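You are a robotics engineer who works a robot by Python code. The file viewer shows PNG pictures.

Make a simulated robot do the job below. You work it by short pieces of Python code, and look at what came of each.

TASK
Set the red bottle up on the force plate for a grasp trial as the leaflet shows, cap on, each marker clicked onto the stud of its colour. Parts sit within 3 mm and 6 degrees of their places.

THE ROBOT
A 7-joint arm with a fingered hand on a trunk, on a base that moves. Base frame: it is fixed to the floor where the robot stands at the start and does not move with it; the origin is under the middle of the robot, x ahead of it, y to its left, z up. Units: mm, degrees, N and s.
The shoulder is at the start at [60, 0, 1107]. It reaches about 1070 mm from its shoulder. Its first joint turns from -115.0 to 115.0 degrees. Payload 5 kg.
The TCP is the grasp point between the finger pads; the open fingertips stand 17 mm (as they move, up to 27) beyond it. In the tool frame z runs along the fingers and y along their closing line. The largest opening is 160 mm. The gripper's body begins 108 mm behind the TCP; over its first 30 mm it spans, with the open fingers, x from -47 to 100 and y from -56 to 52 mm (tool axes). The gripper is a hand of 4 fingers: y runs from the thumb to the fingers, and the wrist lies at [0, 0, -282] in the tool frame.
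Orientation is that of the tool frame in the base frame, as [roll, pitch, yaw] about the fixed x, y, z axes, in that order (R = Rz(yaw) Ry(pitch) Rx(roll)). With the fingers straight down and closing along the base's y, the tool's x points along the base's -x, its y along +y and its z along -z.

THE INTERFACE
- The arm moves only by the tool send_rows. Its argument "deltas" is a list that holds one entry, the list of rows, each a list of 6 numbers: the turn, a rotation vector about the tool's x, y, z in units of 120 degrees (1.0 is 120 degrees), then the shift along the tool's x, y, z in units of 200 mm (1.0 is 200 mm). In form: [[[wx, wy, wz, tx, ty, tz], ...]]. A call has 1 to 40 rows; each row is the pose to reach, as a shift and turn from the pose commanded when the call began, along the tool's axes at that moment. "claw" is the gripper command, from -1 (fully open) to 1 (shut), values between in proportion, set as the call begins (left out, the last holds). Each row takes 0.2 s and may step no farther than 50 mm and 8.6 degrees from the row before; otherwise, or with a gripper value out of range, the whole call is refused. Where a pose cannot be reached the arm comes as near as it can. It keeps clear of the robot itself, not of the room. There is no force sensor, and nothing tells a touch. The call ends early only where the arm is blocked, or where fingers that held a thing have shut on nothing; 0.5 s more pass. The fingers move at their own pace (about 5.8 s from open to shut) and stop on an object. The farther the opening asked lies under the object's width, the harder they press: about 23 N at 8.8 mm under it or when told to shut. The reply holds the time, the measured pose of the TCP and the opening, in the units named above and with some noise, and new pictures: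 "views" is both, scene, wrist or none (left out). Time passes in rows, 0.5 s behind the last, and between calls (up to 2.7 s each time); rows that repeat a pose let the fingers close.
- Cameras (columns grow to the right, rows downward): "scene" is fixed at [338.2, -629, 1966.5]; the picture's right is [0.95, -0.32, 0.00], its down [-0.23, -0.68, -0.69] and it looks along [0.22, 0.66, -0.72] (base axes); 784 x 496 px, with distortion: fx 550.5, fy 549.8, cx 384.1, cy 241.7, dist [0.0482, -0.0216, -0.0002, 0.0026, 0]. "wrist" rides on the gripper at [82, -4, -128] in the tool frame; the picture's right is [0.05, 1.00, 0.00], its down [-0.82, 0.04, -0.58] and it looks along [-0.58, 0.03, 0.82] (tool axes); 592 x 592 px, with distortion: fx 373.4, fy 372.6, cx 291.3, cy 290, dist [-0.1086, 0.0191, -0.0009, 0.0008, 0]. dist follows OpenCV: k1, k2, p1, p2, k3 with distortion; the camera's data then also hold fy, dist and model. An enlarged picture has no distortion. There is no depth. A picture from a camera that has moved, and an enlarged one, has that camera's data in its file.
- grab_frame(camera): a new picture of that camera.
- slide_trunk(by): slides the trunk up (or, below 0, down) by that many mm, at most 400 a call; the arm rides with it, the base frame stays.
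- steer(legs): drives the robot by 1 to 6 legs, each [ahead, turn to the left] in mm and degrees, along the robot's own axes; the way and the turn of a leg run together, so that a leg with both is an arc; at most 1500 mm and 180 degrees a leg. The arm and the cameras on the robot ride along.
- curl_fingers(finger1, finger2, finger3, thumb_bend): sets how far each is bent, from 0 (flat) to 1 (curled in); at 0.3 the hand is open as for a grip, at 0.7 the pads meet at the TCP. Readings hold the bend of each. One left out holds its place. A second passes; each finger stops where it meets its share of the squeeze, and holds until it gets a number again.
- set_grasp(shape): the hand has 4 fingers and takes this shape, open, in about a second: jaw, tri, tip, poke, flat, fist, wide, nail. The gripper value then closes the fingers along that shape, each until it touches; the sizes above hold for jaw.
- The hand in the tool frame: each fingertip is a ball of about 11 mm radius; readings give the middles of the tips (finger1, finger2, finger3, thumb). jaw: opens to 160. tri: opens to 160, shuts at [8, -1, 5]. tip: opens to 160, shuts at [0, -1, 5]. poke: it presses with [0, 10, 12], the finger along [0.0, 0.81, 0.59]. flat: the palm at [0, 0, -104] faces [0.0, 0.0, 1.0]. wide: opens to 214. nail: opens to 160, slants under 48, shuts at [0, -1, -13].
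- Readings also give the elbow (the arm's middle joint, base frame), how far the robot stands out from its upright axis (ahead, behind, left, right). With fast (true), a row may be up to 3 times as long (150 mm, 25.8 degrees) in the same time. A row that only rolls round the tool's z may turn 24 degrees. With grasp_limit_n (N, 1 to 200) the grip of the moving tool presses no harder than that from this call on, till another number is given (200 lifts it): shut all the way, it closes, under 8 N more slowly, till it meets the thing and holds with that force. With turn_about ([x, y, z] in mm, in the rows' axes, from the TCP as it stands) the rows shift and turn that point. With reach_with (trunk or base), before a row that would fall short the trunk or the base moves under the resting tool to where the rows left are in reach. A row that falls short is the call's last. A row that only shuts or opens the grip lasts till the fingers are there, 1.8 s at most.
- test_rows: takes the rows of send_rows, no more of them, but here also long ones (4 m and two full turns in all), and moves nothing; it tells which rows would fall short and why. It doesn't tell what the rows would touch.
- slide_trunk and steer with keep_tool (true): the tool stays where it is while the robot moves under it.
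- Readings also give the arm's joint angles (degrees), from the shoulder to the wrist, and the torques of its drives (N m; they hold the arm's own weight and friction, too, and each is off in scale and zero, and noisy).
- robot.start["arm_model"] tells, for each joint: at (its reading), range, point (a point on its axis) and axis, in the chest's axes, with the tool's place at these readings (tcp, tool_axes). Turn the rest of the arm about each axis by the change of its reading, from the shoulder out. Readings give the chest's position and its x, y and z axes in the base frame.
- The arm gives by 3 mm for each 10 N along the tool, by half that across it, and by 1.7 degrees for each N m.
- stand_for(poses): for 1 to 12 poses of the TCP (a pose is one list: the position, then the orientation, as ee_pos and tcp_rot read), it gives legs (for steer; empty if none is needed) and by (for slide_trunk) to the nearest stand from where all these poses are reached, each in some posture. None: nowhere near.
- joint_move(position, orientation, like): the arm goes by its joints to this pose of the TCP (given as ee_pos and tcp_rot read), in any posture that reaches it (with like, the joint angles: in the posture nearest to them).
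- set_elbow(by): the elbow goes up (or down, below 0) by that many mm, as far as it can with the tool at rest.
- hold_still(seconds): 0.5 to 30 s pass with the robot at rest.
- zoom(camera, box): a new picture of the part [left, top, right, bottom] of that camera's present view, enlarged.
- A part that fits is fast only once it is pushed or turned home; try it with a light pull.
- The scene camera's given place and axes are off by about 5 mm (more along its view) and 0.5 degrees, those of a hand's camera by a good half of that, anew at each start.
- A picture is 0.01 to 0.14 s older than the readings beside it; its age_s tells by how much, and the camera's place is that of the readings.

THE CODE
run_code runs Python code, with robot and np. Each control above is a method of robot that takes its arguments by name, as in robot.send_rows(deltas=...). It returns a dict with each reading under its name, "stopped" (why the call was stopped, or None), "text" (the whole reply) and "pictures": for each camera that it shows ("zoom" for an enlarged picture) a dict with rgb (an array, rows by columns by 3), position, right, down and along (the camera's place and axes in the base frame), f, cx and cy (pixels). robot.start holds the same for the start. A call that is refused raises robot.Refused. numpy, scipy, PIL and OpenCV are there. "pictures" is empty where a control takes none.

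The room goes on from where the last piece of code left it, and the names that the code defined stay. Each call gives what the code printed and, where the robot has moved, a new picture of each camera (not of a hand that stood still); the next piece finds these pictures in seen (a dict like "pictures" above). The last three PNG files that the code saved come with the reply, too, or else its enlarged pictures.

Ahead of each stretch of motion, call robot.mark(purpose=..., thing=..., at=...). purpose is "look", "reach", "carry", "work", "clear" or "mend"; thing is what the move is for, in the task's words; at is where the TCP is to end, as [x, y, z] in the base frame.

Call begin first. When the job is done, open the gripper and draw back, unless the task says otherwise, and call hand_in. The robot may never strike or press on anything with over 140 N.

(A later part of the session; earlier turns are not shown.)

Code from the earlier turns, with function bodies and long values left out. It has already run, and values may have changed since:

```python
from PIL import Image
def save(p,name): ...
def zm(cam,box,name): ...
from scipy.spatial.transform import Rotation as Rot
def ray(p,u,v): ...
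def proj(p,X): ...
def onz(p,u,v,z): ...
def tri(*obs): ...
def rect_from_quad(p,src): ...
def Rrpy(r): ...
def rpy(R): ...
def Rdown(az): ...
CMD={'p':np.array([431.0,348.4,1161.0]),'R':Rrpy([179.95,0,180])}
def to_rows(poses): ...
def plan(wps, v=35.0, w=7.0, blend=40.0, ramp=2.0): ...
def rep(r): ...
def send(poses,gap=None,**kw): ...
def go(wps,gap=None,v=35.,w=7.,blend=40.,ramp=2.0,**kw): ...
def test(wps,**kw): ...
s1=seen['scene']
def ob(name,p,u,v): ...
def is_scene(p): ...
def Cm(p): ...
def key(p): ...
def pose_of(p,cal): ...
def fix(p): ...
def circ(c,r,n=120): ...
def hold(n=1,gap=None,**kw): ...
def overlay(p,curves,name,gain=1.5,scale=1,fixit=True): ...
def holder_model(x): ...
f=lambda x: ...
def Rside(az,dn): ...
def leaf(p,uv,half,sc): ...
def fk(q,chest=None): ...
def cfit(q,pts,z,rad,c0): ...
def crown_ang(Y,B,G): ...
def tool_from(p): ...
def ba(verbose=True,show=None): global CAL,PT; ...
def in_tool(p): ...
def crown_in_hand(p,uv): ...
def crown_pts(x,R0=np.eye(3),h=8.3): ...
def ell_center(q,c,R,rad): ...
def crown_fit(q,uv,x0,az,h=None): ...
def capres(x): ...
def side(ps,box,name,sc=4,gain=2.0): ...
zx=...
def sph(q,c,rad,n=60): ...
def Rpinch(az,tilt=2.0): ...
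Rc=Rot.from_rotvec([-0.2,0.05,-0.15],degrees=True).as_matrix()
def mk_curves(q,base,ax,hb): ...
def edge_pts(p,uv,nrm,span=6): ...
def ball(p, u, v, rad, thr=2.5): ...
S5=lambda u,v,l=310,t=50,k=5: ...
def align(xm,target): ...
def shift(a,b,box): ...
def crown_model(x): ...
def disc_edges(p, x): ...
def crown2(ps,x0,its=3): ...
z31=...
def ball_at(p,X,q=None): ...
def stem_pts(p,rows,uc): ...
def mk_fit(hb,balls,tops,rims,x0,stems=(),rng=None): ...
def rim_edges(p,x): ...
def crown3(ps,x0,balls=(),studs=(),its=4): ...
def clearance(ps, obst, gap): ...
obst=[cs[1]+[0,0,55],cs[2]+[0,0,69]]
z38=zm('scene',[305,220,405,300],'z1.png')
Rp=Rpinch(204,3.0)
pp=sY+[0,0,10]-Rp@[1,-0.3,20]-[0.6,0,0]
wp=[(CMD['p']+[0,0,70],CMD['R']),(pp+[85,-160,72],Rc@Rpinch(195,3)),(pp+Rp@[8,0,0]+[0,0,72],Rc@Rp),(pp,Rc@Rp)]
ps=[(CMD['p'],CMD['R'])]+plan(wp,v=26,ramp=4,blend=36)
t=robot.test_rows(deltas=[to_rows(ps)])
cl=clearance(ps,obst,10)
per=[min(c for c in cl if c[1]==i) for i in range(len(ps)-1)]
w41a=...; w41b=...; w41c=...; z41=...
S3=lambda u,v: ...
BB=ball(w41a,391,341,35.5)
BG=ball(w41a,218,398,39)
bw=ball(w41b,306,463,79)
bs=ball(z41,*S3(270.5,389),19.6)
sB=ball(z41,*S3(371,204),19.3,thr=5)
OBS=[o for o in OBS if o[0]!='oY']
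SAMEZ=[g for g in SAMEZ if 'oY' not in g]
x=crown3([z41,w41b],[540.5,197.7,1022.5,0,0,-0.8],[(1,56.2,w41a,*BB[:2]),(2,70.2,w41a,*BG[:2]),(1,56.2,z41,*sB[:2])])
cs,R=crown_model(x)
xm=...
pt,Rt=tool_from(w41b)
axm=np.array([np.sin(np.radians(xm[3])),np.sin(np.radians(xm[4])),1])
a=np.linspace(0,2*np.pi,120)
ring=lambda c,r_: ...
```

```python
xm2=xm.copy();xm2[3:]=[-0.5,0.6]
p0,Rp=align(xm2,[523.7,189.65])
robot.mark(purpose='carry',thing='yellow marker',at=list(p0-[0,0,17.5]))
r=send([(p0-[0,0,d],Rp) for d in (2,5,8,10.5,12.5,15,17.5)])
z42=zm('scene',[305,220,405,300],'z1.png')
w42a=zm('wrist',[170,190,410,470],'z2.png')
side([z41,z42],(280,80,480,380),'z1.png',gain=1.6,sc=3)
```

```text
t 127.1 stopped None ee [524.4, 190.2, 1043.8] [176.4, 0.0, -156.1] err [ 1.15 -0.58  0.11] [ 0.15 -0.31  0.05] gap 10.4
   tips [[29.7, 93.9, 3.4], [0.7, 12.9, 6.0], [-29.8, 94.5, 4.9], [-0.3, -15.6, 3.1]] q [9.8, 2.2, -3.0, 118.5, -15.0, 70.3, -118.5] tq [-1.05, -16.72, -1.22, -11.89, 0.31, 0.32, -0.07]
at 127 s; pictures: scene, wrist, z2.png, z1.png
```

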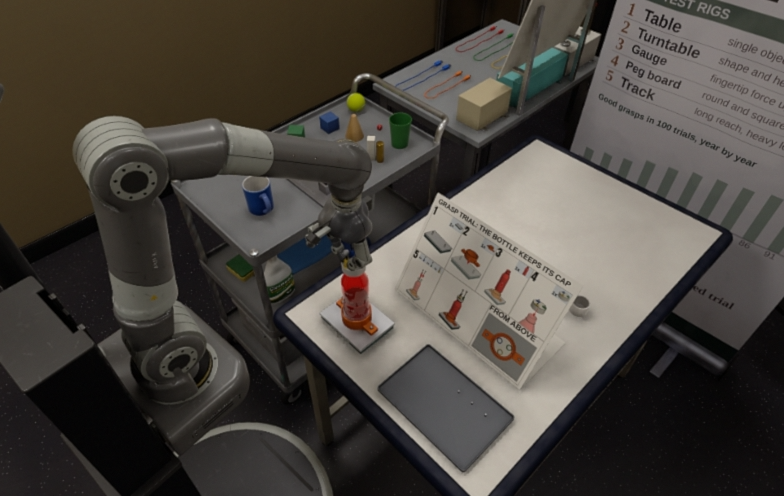

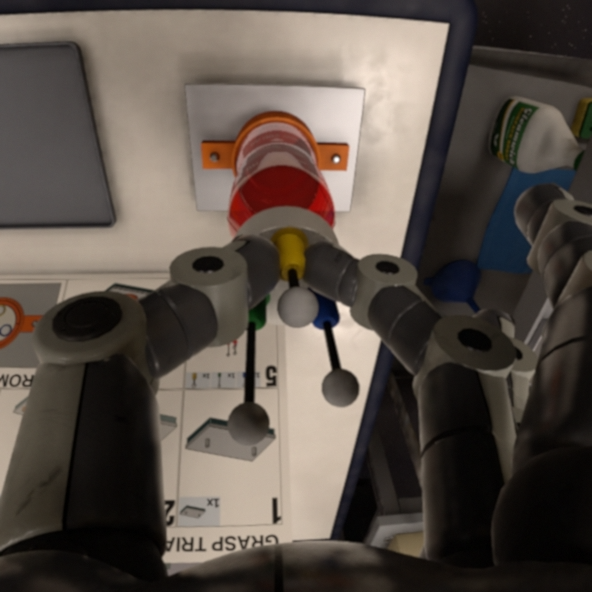

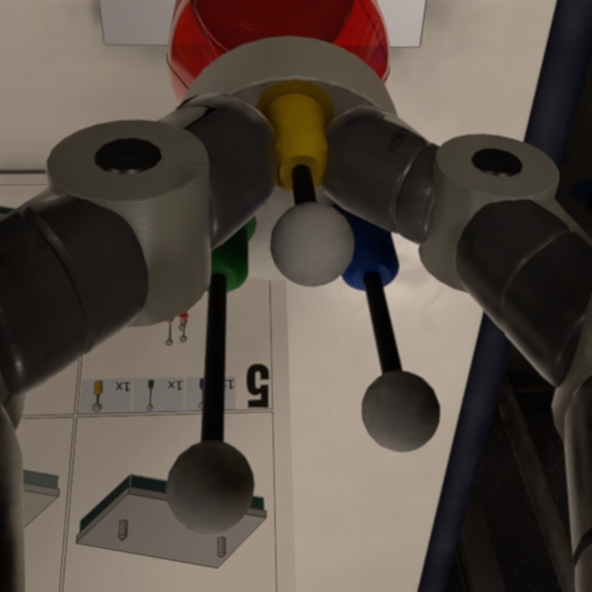

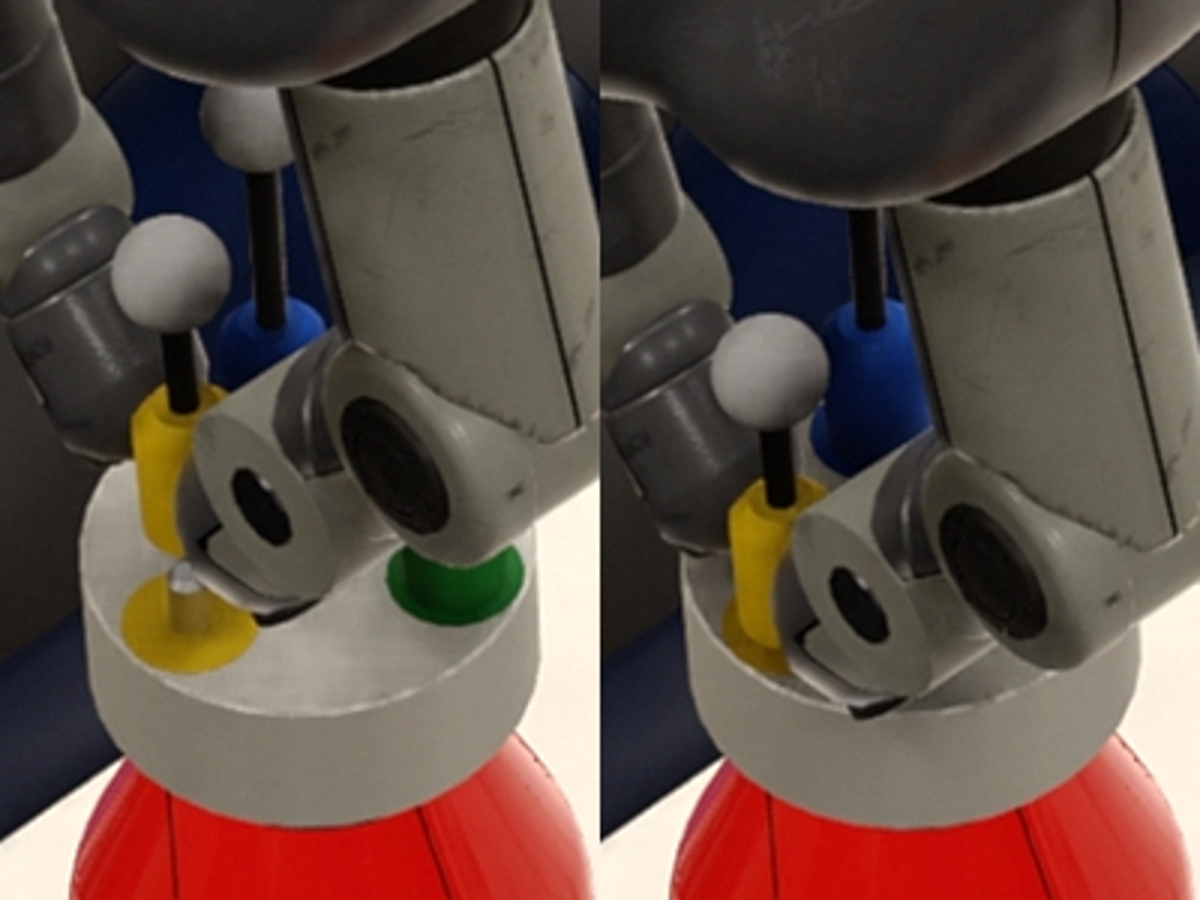

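```python
pb0=CMD['p'].copy()
robot.mark(purpose='work',thing='yellow marker',at=list(pb0-[0,0,7.5]))
r=send([(pb0+[0,0,-d],CMD['R']) for d in (2,4,6,7.5)])
z43=zm('scene',[305,220,405,300],'z1.png')
w43a=zm('wrist',[170,190,410,470],'z2.png')
side([z42,z43],(280,80,480,380),'z1.png',gain=1.6,sc=3)
def best_ball(p,u,v,rad):
    c=[ball(p,u+du,v+dv,rad) for du in (-6,0,6) for dv in (-8,0,8,16)];return min(c,key=lambda b:b[3])
def ycheck(w_,z_):
    Y=best_ball(w_,312,244,41);B=best_ball(w_,400,412,39);G=best_ball(w_,211,487,43);Ys=ball(z_,336.5,205,19.4)
    x=crown3([w_,z_],[541,197.3,1022.6,0,0,-1],[(1,56.2,w_,*B[:2]),(2,70.2,w_,*G[:2])]);cs,R=crown_model(x)
    P=[(lambda o,d:o+d*b[2]*0.991)(*ray(fix(w_),*b[:2])) for b in (Y,B,G)];Ri=Rot.from_rotvec(x[3:6],degrees=True).inv()
    print('   by range',[Ri.apply(p_-c) for p_,c in zip(P,cs)],'tri',Ri.apply(tri((fix(w_),*Y[:2]),(fix(z_),*Ys[:2]))[0]-cs[0]),'px',Y[:2]-proj(fix(w_),cs[0]+R[:,2]*42.2)[0],[round(b[3],3) for b in (Y,B,G,Ys)])
    print('   dist YB,YG,BG',np.linalg.norm(P[0]-P[1]),np.linalg.norm(P[0]-P[2]),np.linalg.norm(P[1]-P[2]),'home',np.hypot(32.9,14),np.hypot(32.9,28));return x
ycheck(w42a,z42);ycheck(w43a,z43)
```

```text
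t 128.1 stopped None ee [525.3, 189.9, 1040.6] [176.6, 0.3, -156.1] err [ 2.05 -0.88  4.41] [ 0.09 -0.66  0.05] gap 10.9
   tips [[29.7, 93.9, 3.4], [0.7, 12.9, 6.0], [-29.8, 94.5, 4.9], [-0.9, -16.2, 1.9]] q [9.7, 2.4, -3.0, 118.9, -14.8, 69.4, -118.1] tq [-1.22, -10.4, -0.94, -6.97, 0.23, 0.12, -0.06]
crown [ 541.41  197.52 1022.33    0.32    0.14   -0.35] 48 0.14814030549037938
   by range [array([ 0.46,  0.5 , 44.3 ]), array([ 2.02,  1.41, 54.25]), array([ 1.59,  0.81, 69.03])] tri [-0.88 -0.42 45.97] px [ 2.29 10.76] [np.float64(0.017), np.float64(0.02), np.float64(0.022), np.float64(0.028)]
   dist YB,YG,BG 35.95896497481613 42.047614424768 36.413214447701506 home 35.754859809541976 43.20196754778652
crown [ 541.14  197.63 1022.41    0.67   -0.6     0.12] 54 0.06889687739305117
   by range [array([ 0.5 ,  0.47, 42.01]), array([ 1.33,  0.88, 54.95]), array([ 1.46,  0.7 , 69.11])] tri [ 0.27  0.32 42.28] px [1.1  2.43] [np.float64(0.022), np.float64(0.025), np.float64(0.036), np.float64(0.023)]
   dist YB,YG,BG 36.12206939521659 43.358474247337064 36.0315847900727 home 35.754859809541976 43.20196754778652
at 129 s; pictures: scene, wrist, z2.png, z1.png
```

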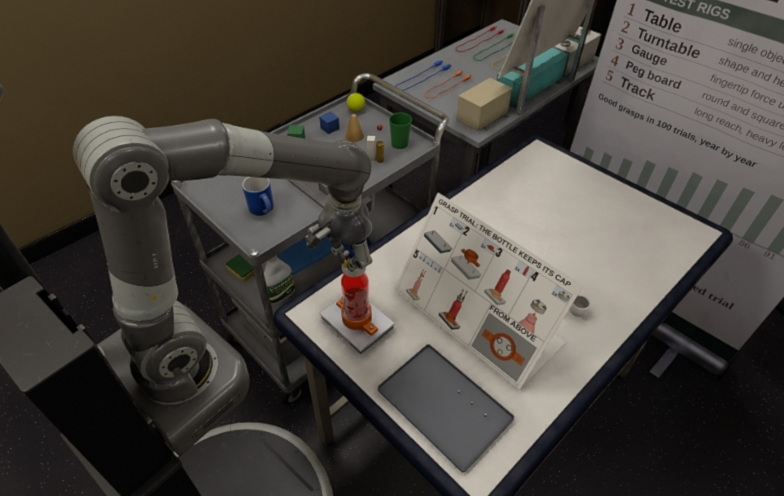

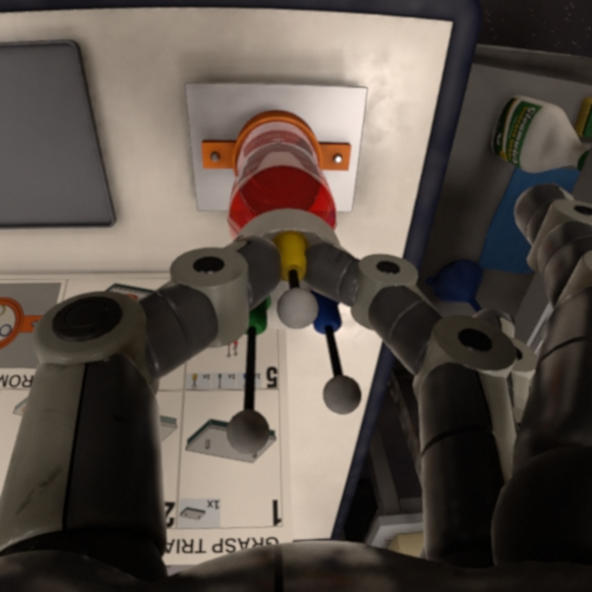

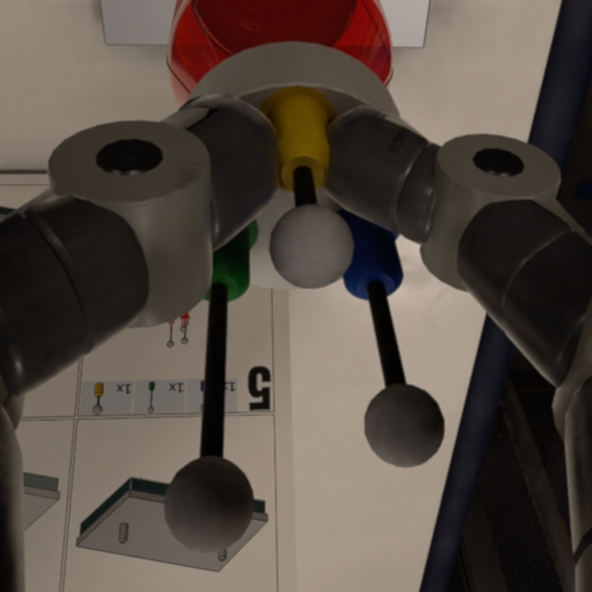

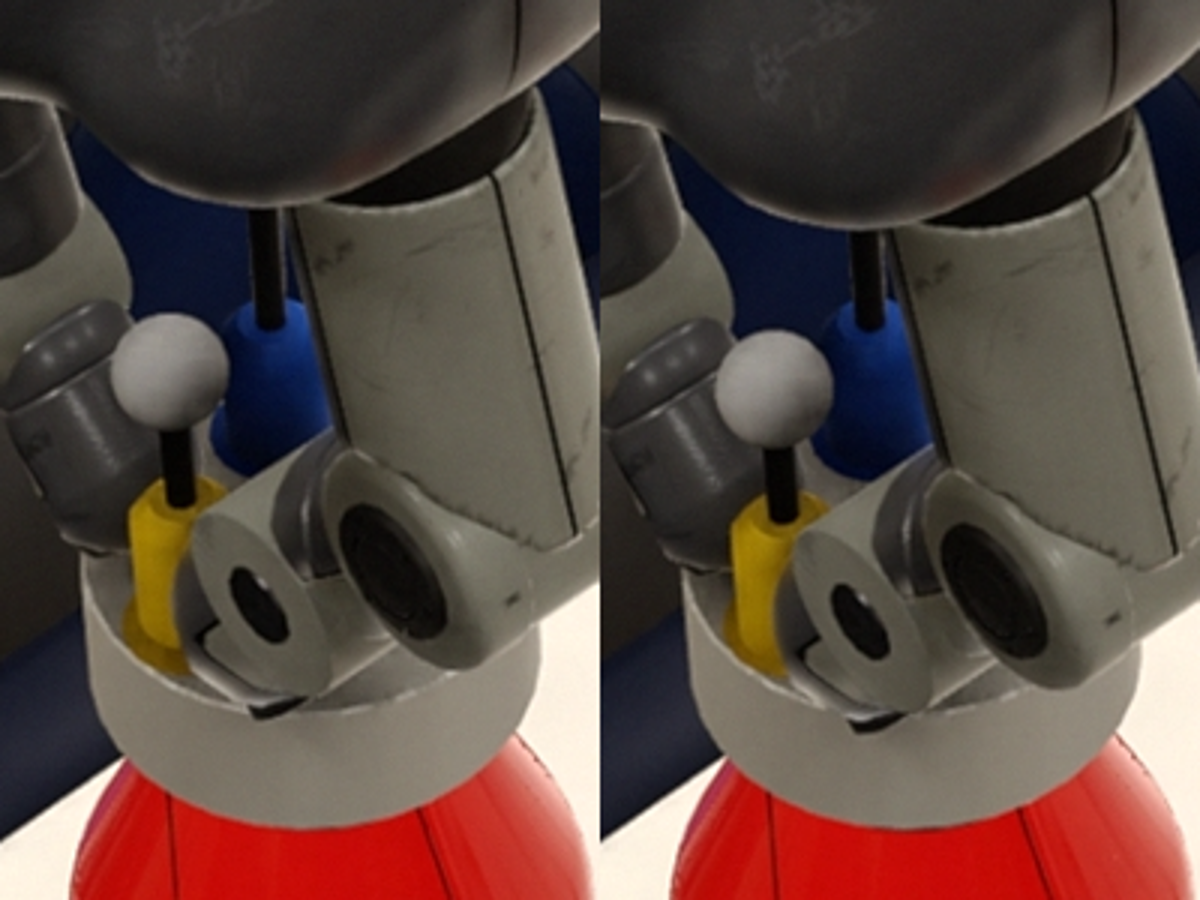

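```python
robot.mark(purpose='work',thing='yellow marker',at=list(pb0+[0,0,1]))
r=send([(pb0+[0,0,-d],CMD['R']) for d in (4,1.2,-1)])
z44=zm('scene',[305,220,405,300],'z1.png')
w44a=zm('wrist',[170,190,410,470],'z2.png')
side([z43,z44],(280,80,480,380),'z1.png',gain=1.6,sc=3)
ycheck(w44a,z44)
```

```text
t 130.3 stopped None ee [524.2, 190.6, 1044.9] [176.3, -0.1, -156.1] err [ 0.95 -0.18  0.21] [ 0.2  -0.18  0.05] gap 10.5
   tips [[29.7, 93.9, 3.4], [0.7, 12.9, 6.0], [-29.8, 94.5, 4.9], [-0.1, -16.0, 3.6]] q [9.7, 2.1, -3.0, 118.5, -15.1, 70.4, -118.4] tq [-0.97, -16.59, -1.12, -11.85, 0.31, 0.29, -0.08]
crown [ 540.29  197.35 1026.28    0.09   -0.2     0.53] 57 0.1542136649439243
   by range [array([ 1.07,  0.59, 41.55]), array([ 1.93,  1.21, 54.38]), array([ 2.03,  1.05, 68.73])] tri [ 0.52  0.22 42.13] px [-0.02  3.42] [np.float64(0.022), np.float64(0.026), np.float64(0.031), np.float64(0.036)]
   dist YB,YG,BG 36.25800242468286 43.393545337793526 36.075324087507596 home 35.754859809541976 43.20196754778652
at 130 s; pictures: scene, wrist, z2.png, z1.png
```

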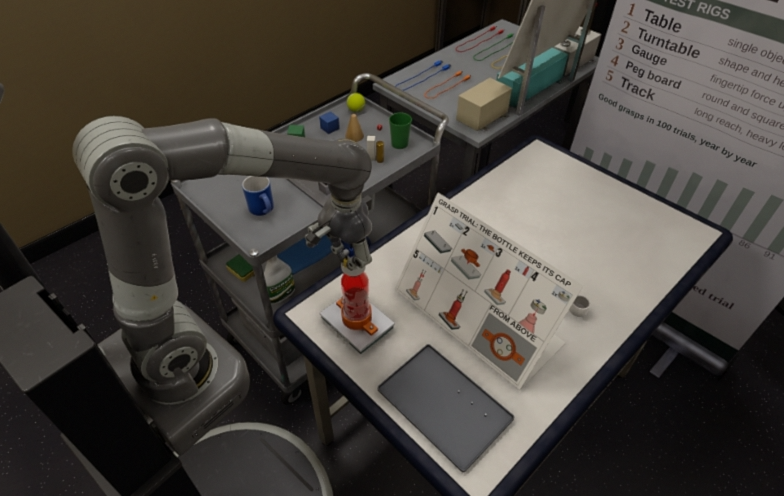

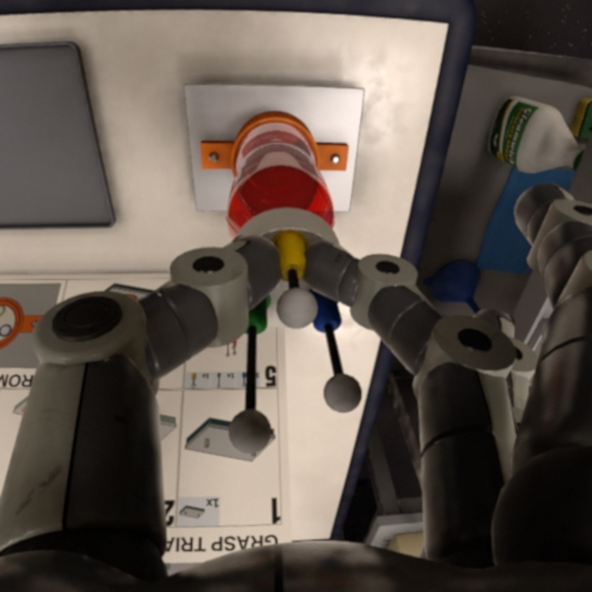

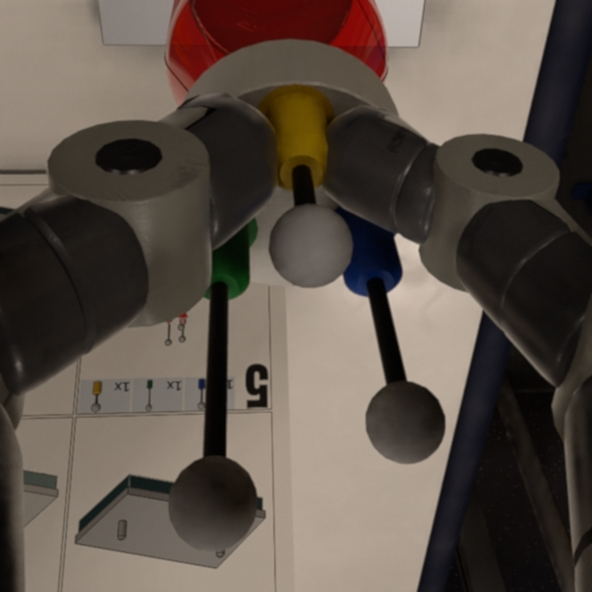

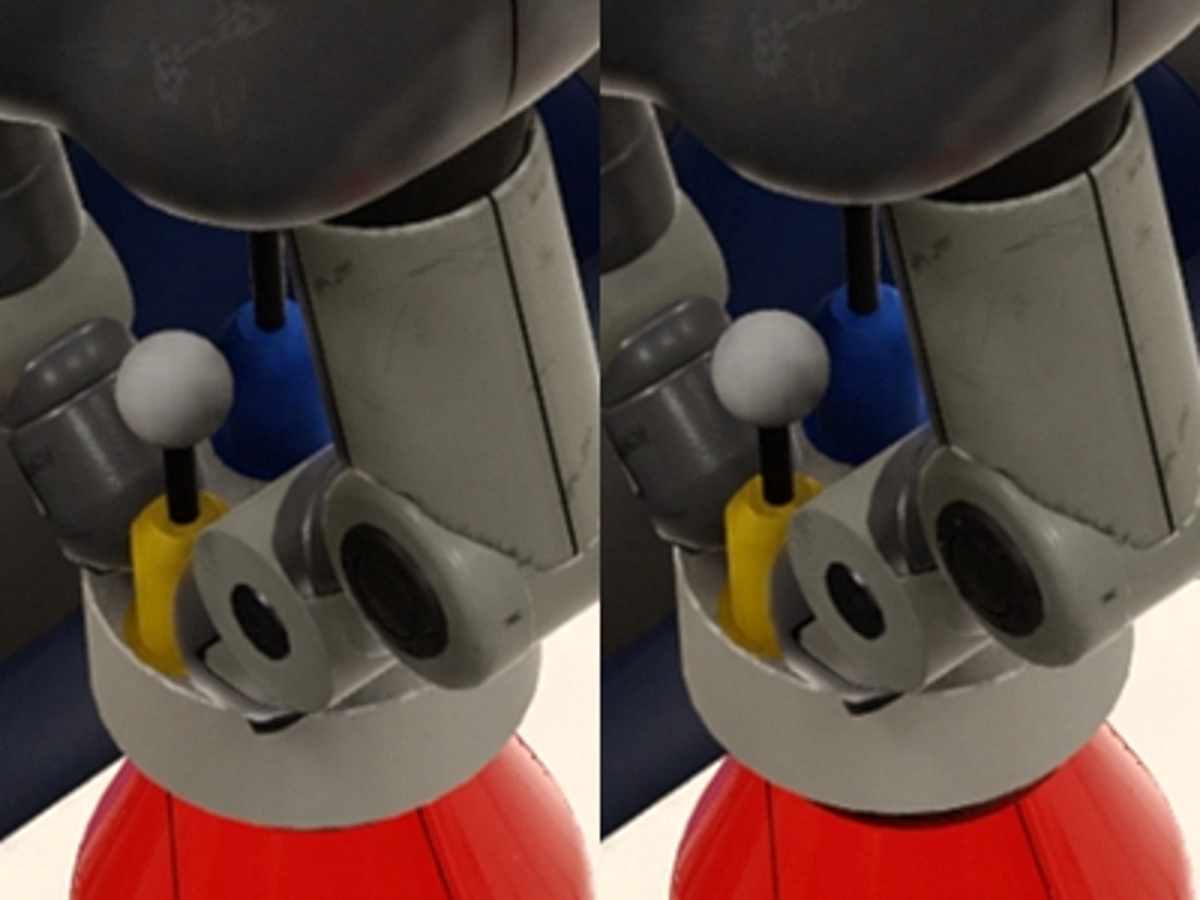

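```python
robot.mark(purpose='work',thing='yellow marker',at=list(pb0+[0.3,0,-4.2]))
r=send([(pb0+[0.3,0,-d],CMD['R']) for d in (2,4.2)])
p0=CMD['p'].copy();R0=CMD['R'].copy();xd=Rdown(204)[:,0]
pe=p0+95*xd+[0,0,135]
ps=[(p0+[0,0,0.8],R0),(p0+[0,0,1.2],R0)]+plan([(p0+[0,0,45],R0),(pe,R0)],v=20,ramp=3,blend=20)
t=robot.test_rows(deltas=[to_rows(ps)]); print(len(ps),t['text'])
cl=clearance(ps,obst+[cs[0]+[0,0,42]],40);print([min(c for c in cl if c[1]==i) for i in range(len(ps)-1)])
if 'every row is in reach' in t['text']:
    robot.mark(purpose='clear',thing='yellow marker',at=list(pe))
    r=send(ps,gap=160)
    z45=zm('scene',[305,220,405,300],'z1.png')
    z46=zm('scene',[290,225,420,355],'z2.png')
    w45a=zm('wrist',[170,120,420,370],'z3.png')
```

```text
t 130.9 stopped None ee [525.0, 190.1, 1041.1] [176.5, 0.1, -156.1] err [ 1.45 -0.68  1.61] [ 0.1  -0.44  0.05] gap 10.6
   tips [[29.7, 93.9, 3.4], [0.7, 12.9, 6.0], [-29.8, 94.5, 4.9], [-0.1, -16.0, 3.6]] q [9.7, 2.4, -3.0, 118.8, -14.8, 69.6, -118.2] tq [-1.29, -12.84, -0.97, -9.15, 0.3, 0.23, -0.05]
14 every row is in reach
fingertips at the last pose, as now bent (base frame): [[372.0, 225.0, 1176.0], [432.0, 164.0, 1169.0], [426.0, 251.0, 1175.0], [444.0, 137.0, 1170.0]]
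[(11.1, 0, 1, 2), (11.1, 1, 1, 2), (11.1, 2, 1, 2), (11.1, 3, 1, 2), (11.1, 4, 1, 2), (16.1, 5, 1, 2), (27.0, 6, 1, 2), (41.5, 7, 1, 2), (57.5, 8, 1, 2), (74.4, 9, 1, 2), (91.8, 10, 1, 2), (108.2, 11, 1, 2), (118.9, 12, 1, 2)]
t 136.0 stopped None ee [437.2, 150.9, 1173.3] [176.3, 0.1, -156.1] err [ 0.44 -1.24 -1.19] [ 0.28 -0.36  0.05] gap 159.4
   tips [[29.8, 123.5, -14.8], [0.0, 89.4, 6.1], [-30.3, 124.1, -13.7], [-0.4, -93.2, 4.1]] q [9.8, -17.2, -3.9, 117.8, -26.3, 95.6, -127.0] tq [-0.95, -7.58, -1.09, -13.5, 0.2, 0.43, -0.12]
at 136 s; pictures: scene, wrist, z1.png, z2.png, z3.png
```

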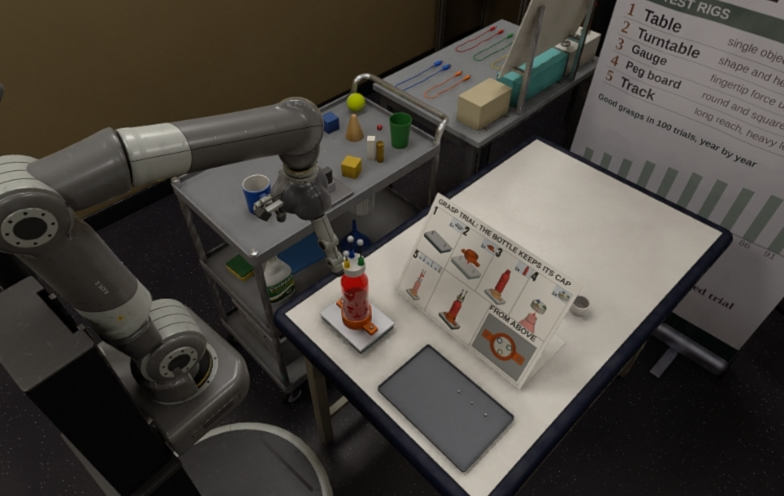

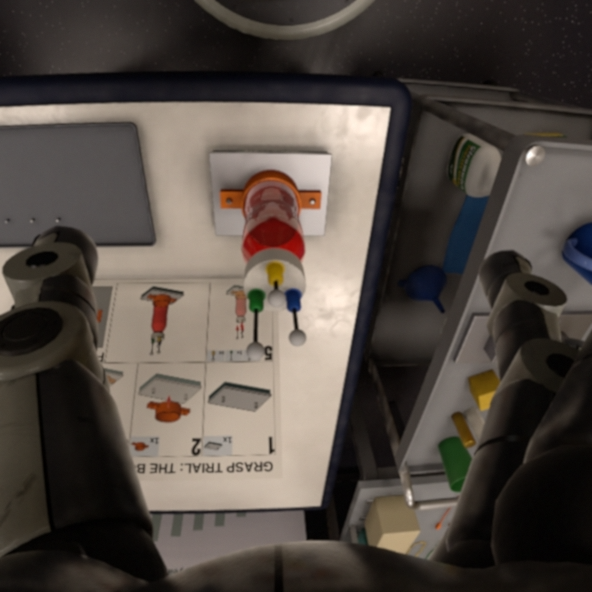

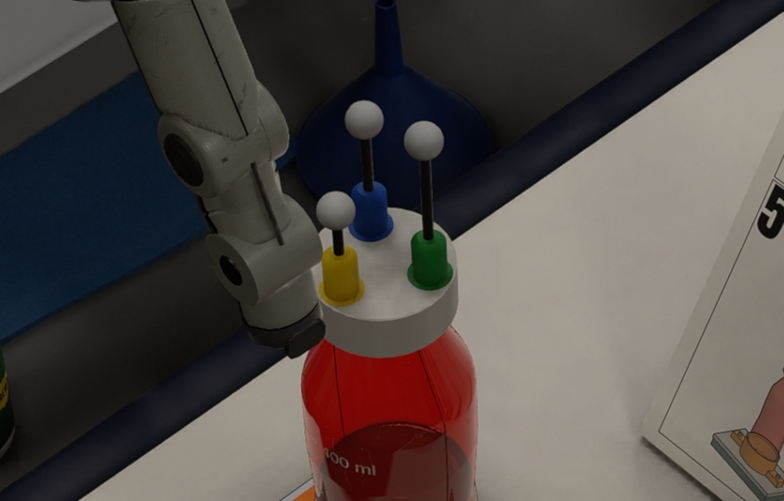

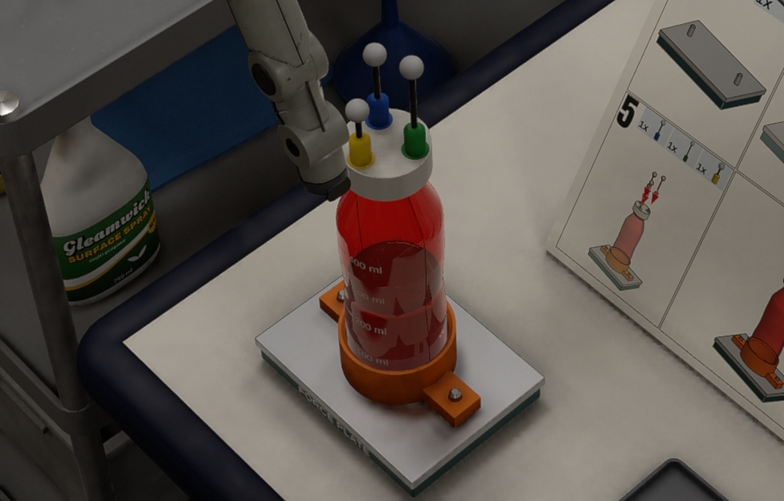

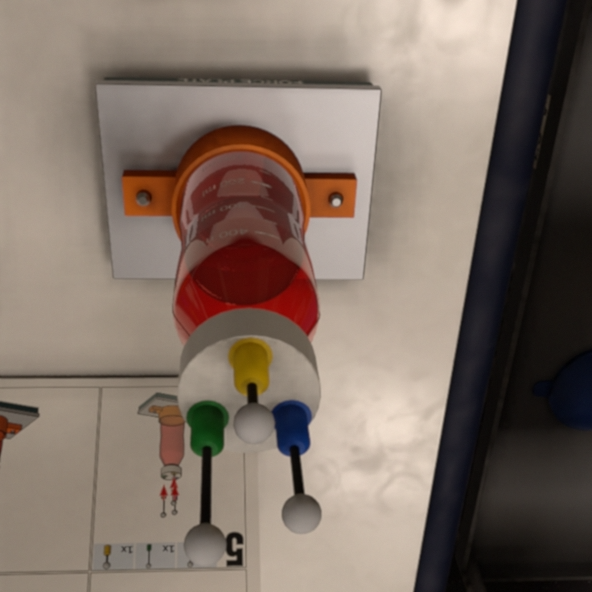

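```python
ob('pinL',w45a,336.5,202);ob('pinR',w45a,142.5,201);ob('c_near',w45a,97,85.5);ob('c_left',w45a,380,90);ob('c_right',w45a,113,277.5);ob('c_far',w45a,363.5,279)
F={}
for k,a,b in (('Y',(254,423,20),(336,210,19.3)),('B',(301.5,513,19.5),(364,120,19.3)),('G',(206,544,20.5),(424,141,19.6))):
    F[k]=(ball(w45a,*a),ball(z45,*b));ob('f'+k,w45a,*F[k][0][:2]);ob('f'+k,z45,*F[k][1][:2])
ba(show=['fY','fB','fG','mYd'])
Pc=(PT['pinL']+PT['pinR'])/2; pang=np.degrees(np.arctan2(*(PT['pinL']-PT['pinR'])[1::-1]))
bl=[(i,h,p_,*F[k][j][:2]) for i,(k,h) in enumerate((('Y',42.2),('B',56.2),('G',70.2))) for j,p_ in enumerate((w45a,z45))]
x=crown3([z45,w45a],[540,197,1022.4,0,0,0],bl);print('off plate centre',x[:2]-Pc[:2],'height over pins',x[2]-Pc[2])
ideal,_=crown_model(np.array([*Pc[:2],PT['mYd'][2],0,0,0]))
for k,c,h in zip('YBG',ideal,(42.2,56.2,70.2)): print(k,PT['f'+k]-c-[0,0,h])
sN=robot.grab_frame(camera='scene')['pictures']['scene']
A=np.asarray(s1['rgb']).astype(float);B=np.asarray(sN['rgb']).astype(float)
Image.fromarray(np.clip(np.abs(A-B)*4,0,255).astype('uint8')).resize((1176,744)).save('z1.png')
```

```text
cost 81.81107285503583 scene [-4.59 -2.87  2.04 -0.1   0.22  0.17] [1.98 1.64 1.59 0.06 0.08 0.05] 
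wrist [-0.88 -0.31  6.11 -0.    0.02 -0.02] [0.48 0.52 0.78 0.06 0.06 0.07]
fB [ 541.75  215.51 1078.54] [0.65 0.82 1.16] [0.1, 0.1]
fG [ 555.47  185.65 1092.65] [0.64 0.72 1.08] [0.1, 0.1]
fY [ 522.75  188.72 1064.59] [0.61 0.74 1.15] [0.1, 0.1]
mYd [ 524.72  188.32 1022.07] [0.48 0.48 0.84] [0.5, 1.2]
crown [ 540.08  196.66 1022.48    0.06   -0.14   -0.18] 338 0.061569396323204906
off plate centre [-0.75 -0.43] height over pins 198.85173523265064
Y [-0.84 -0.38  0.32]
B [-0.77 -0.51  0.27]
G [-0.9  -0.51  0.38]
at 136 s; pictures: z1.png
```

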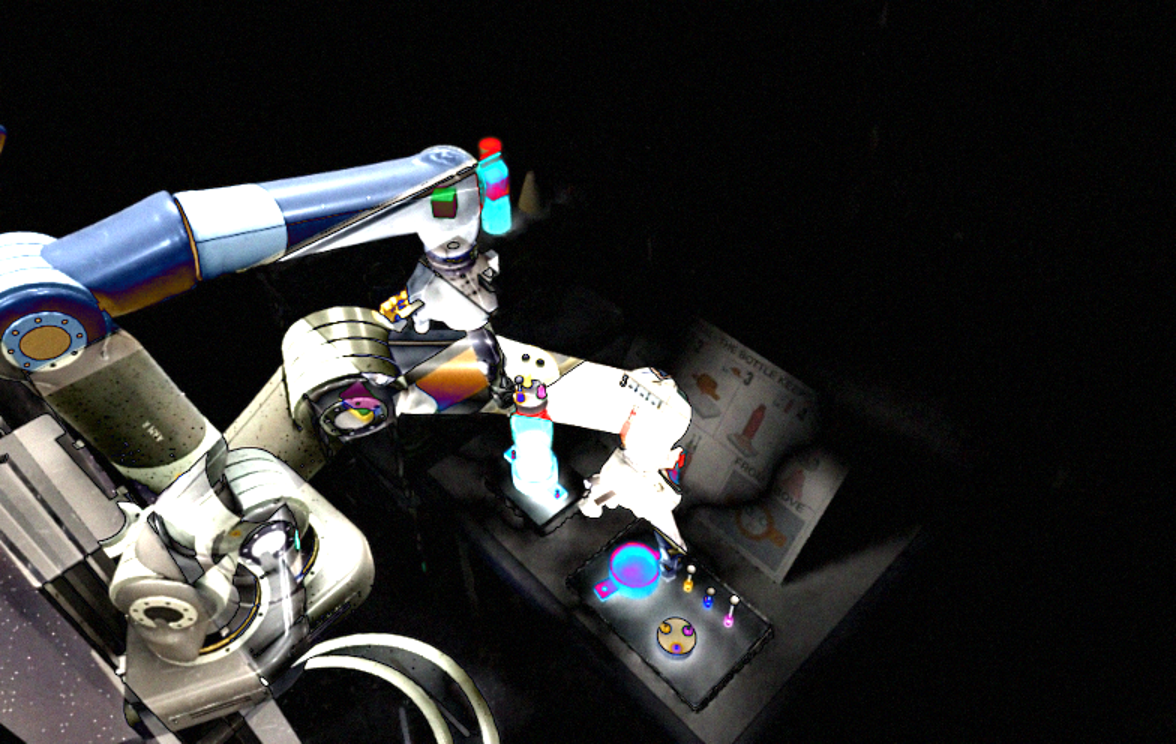

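Request:
hand_in()

```text
Handed in.
```

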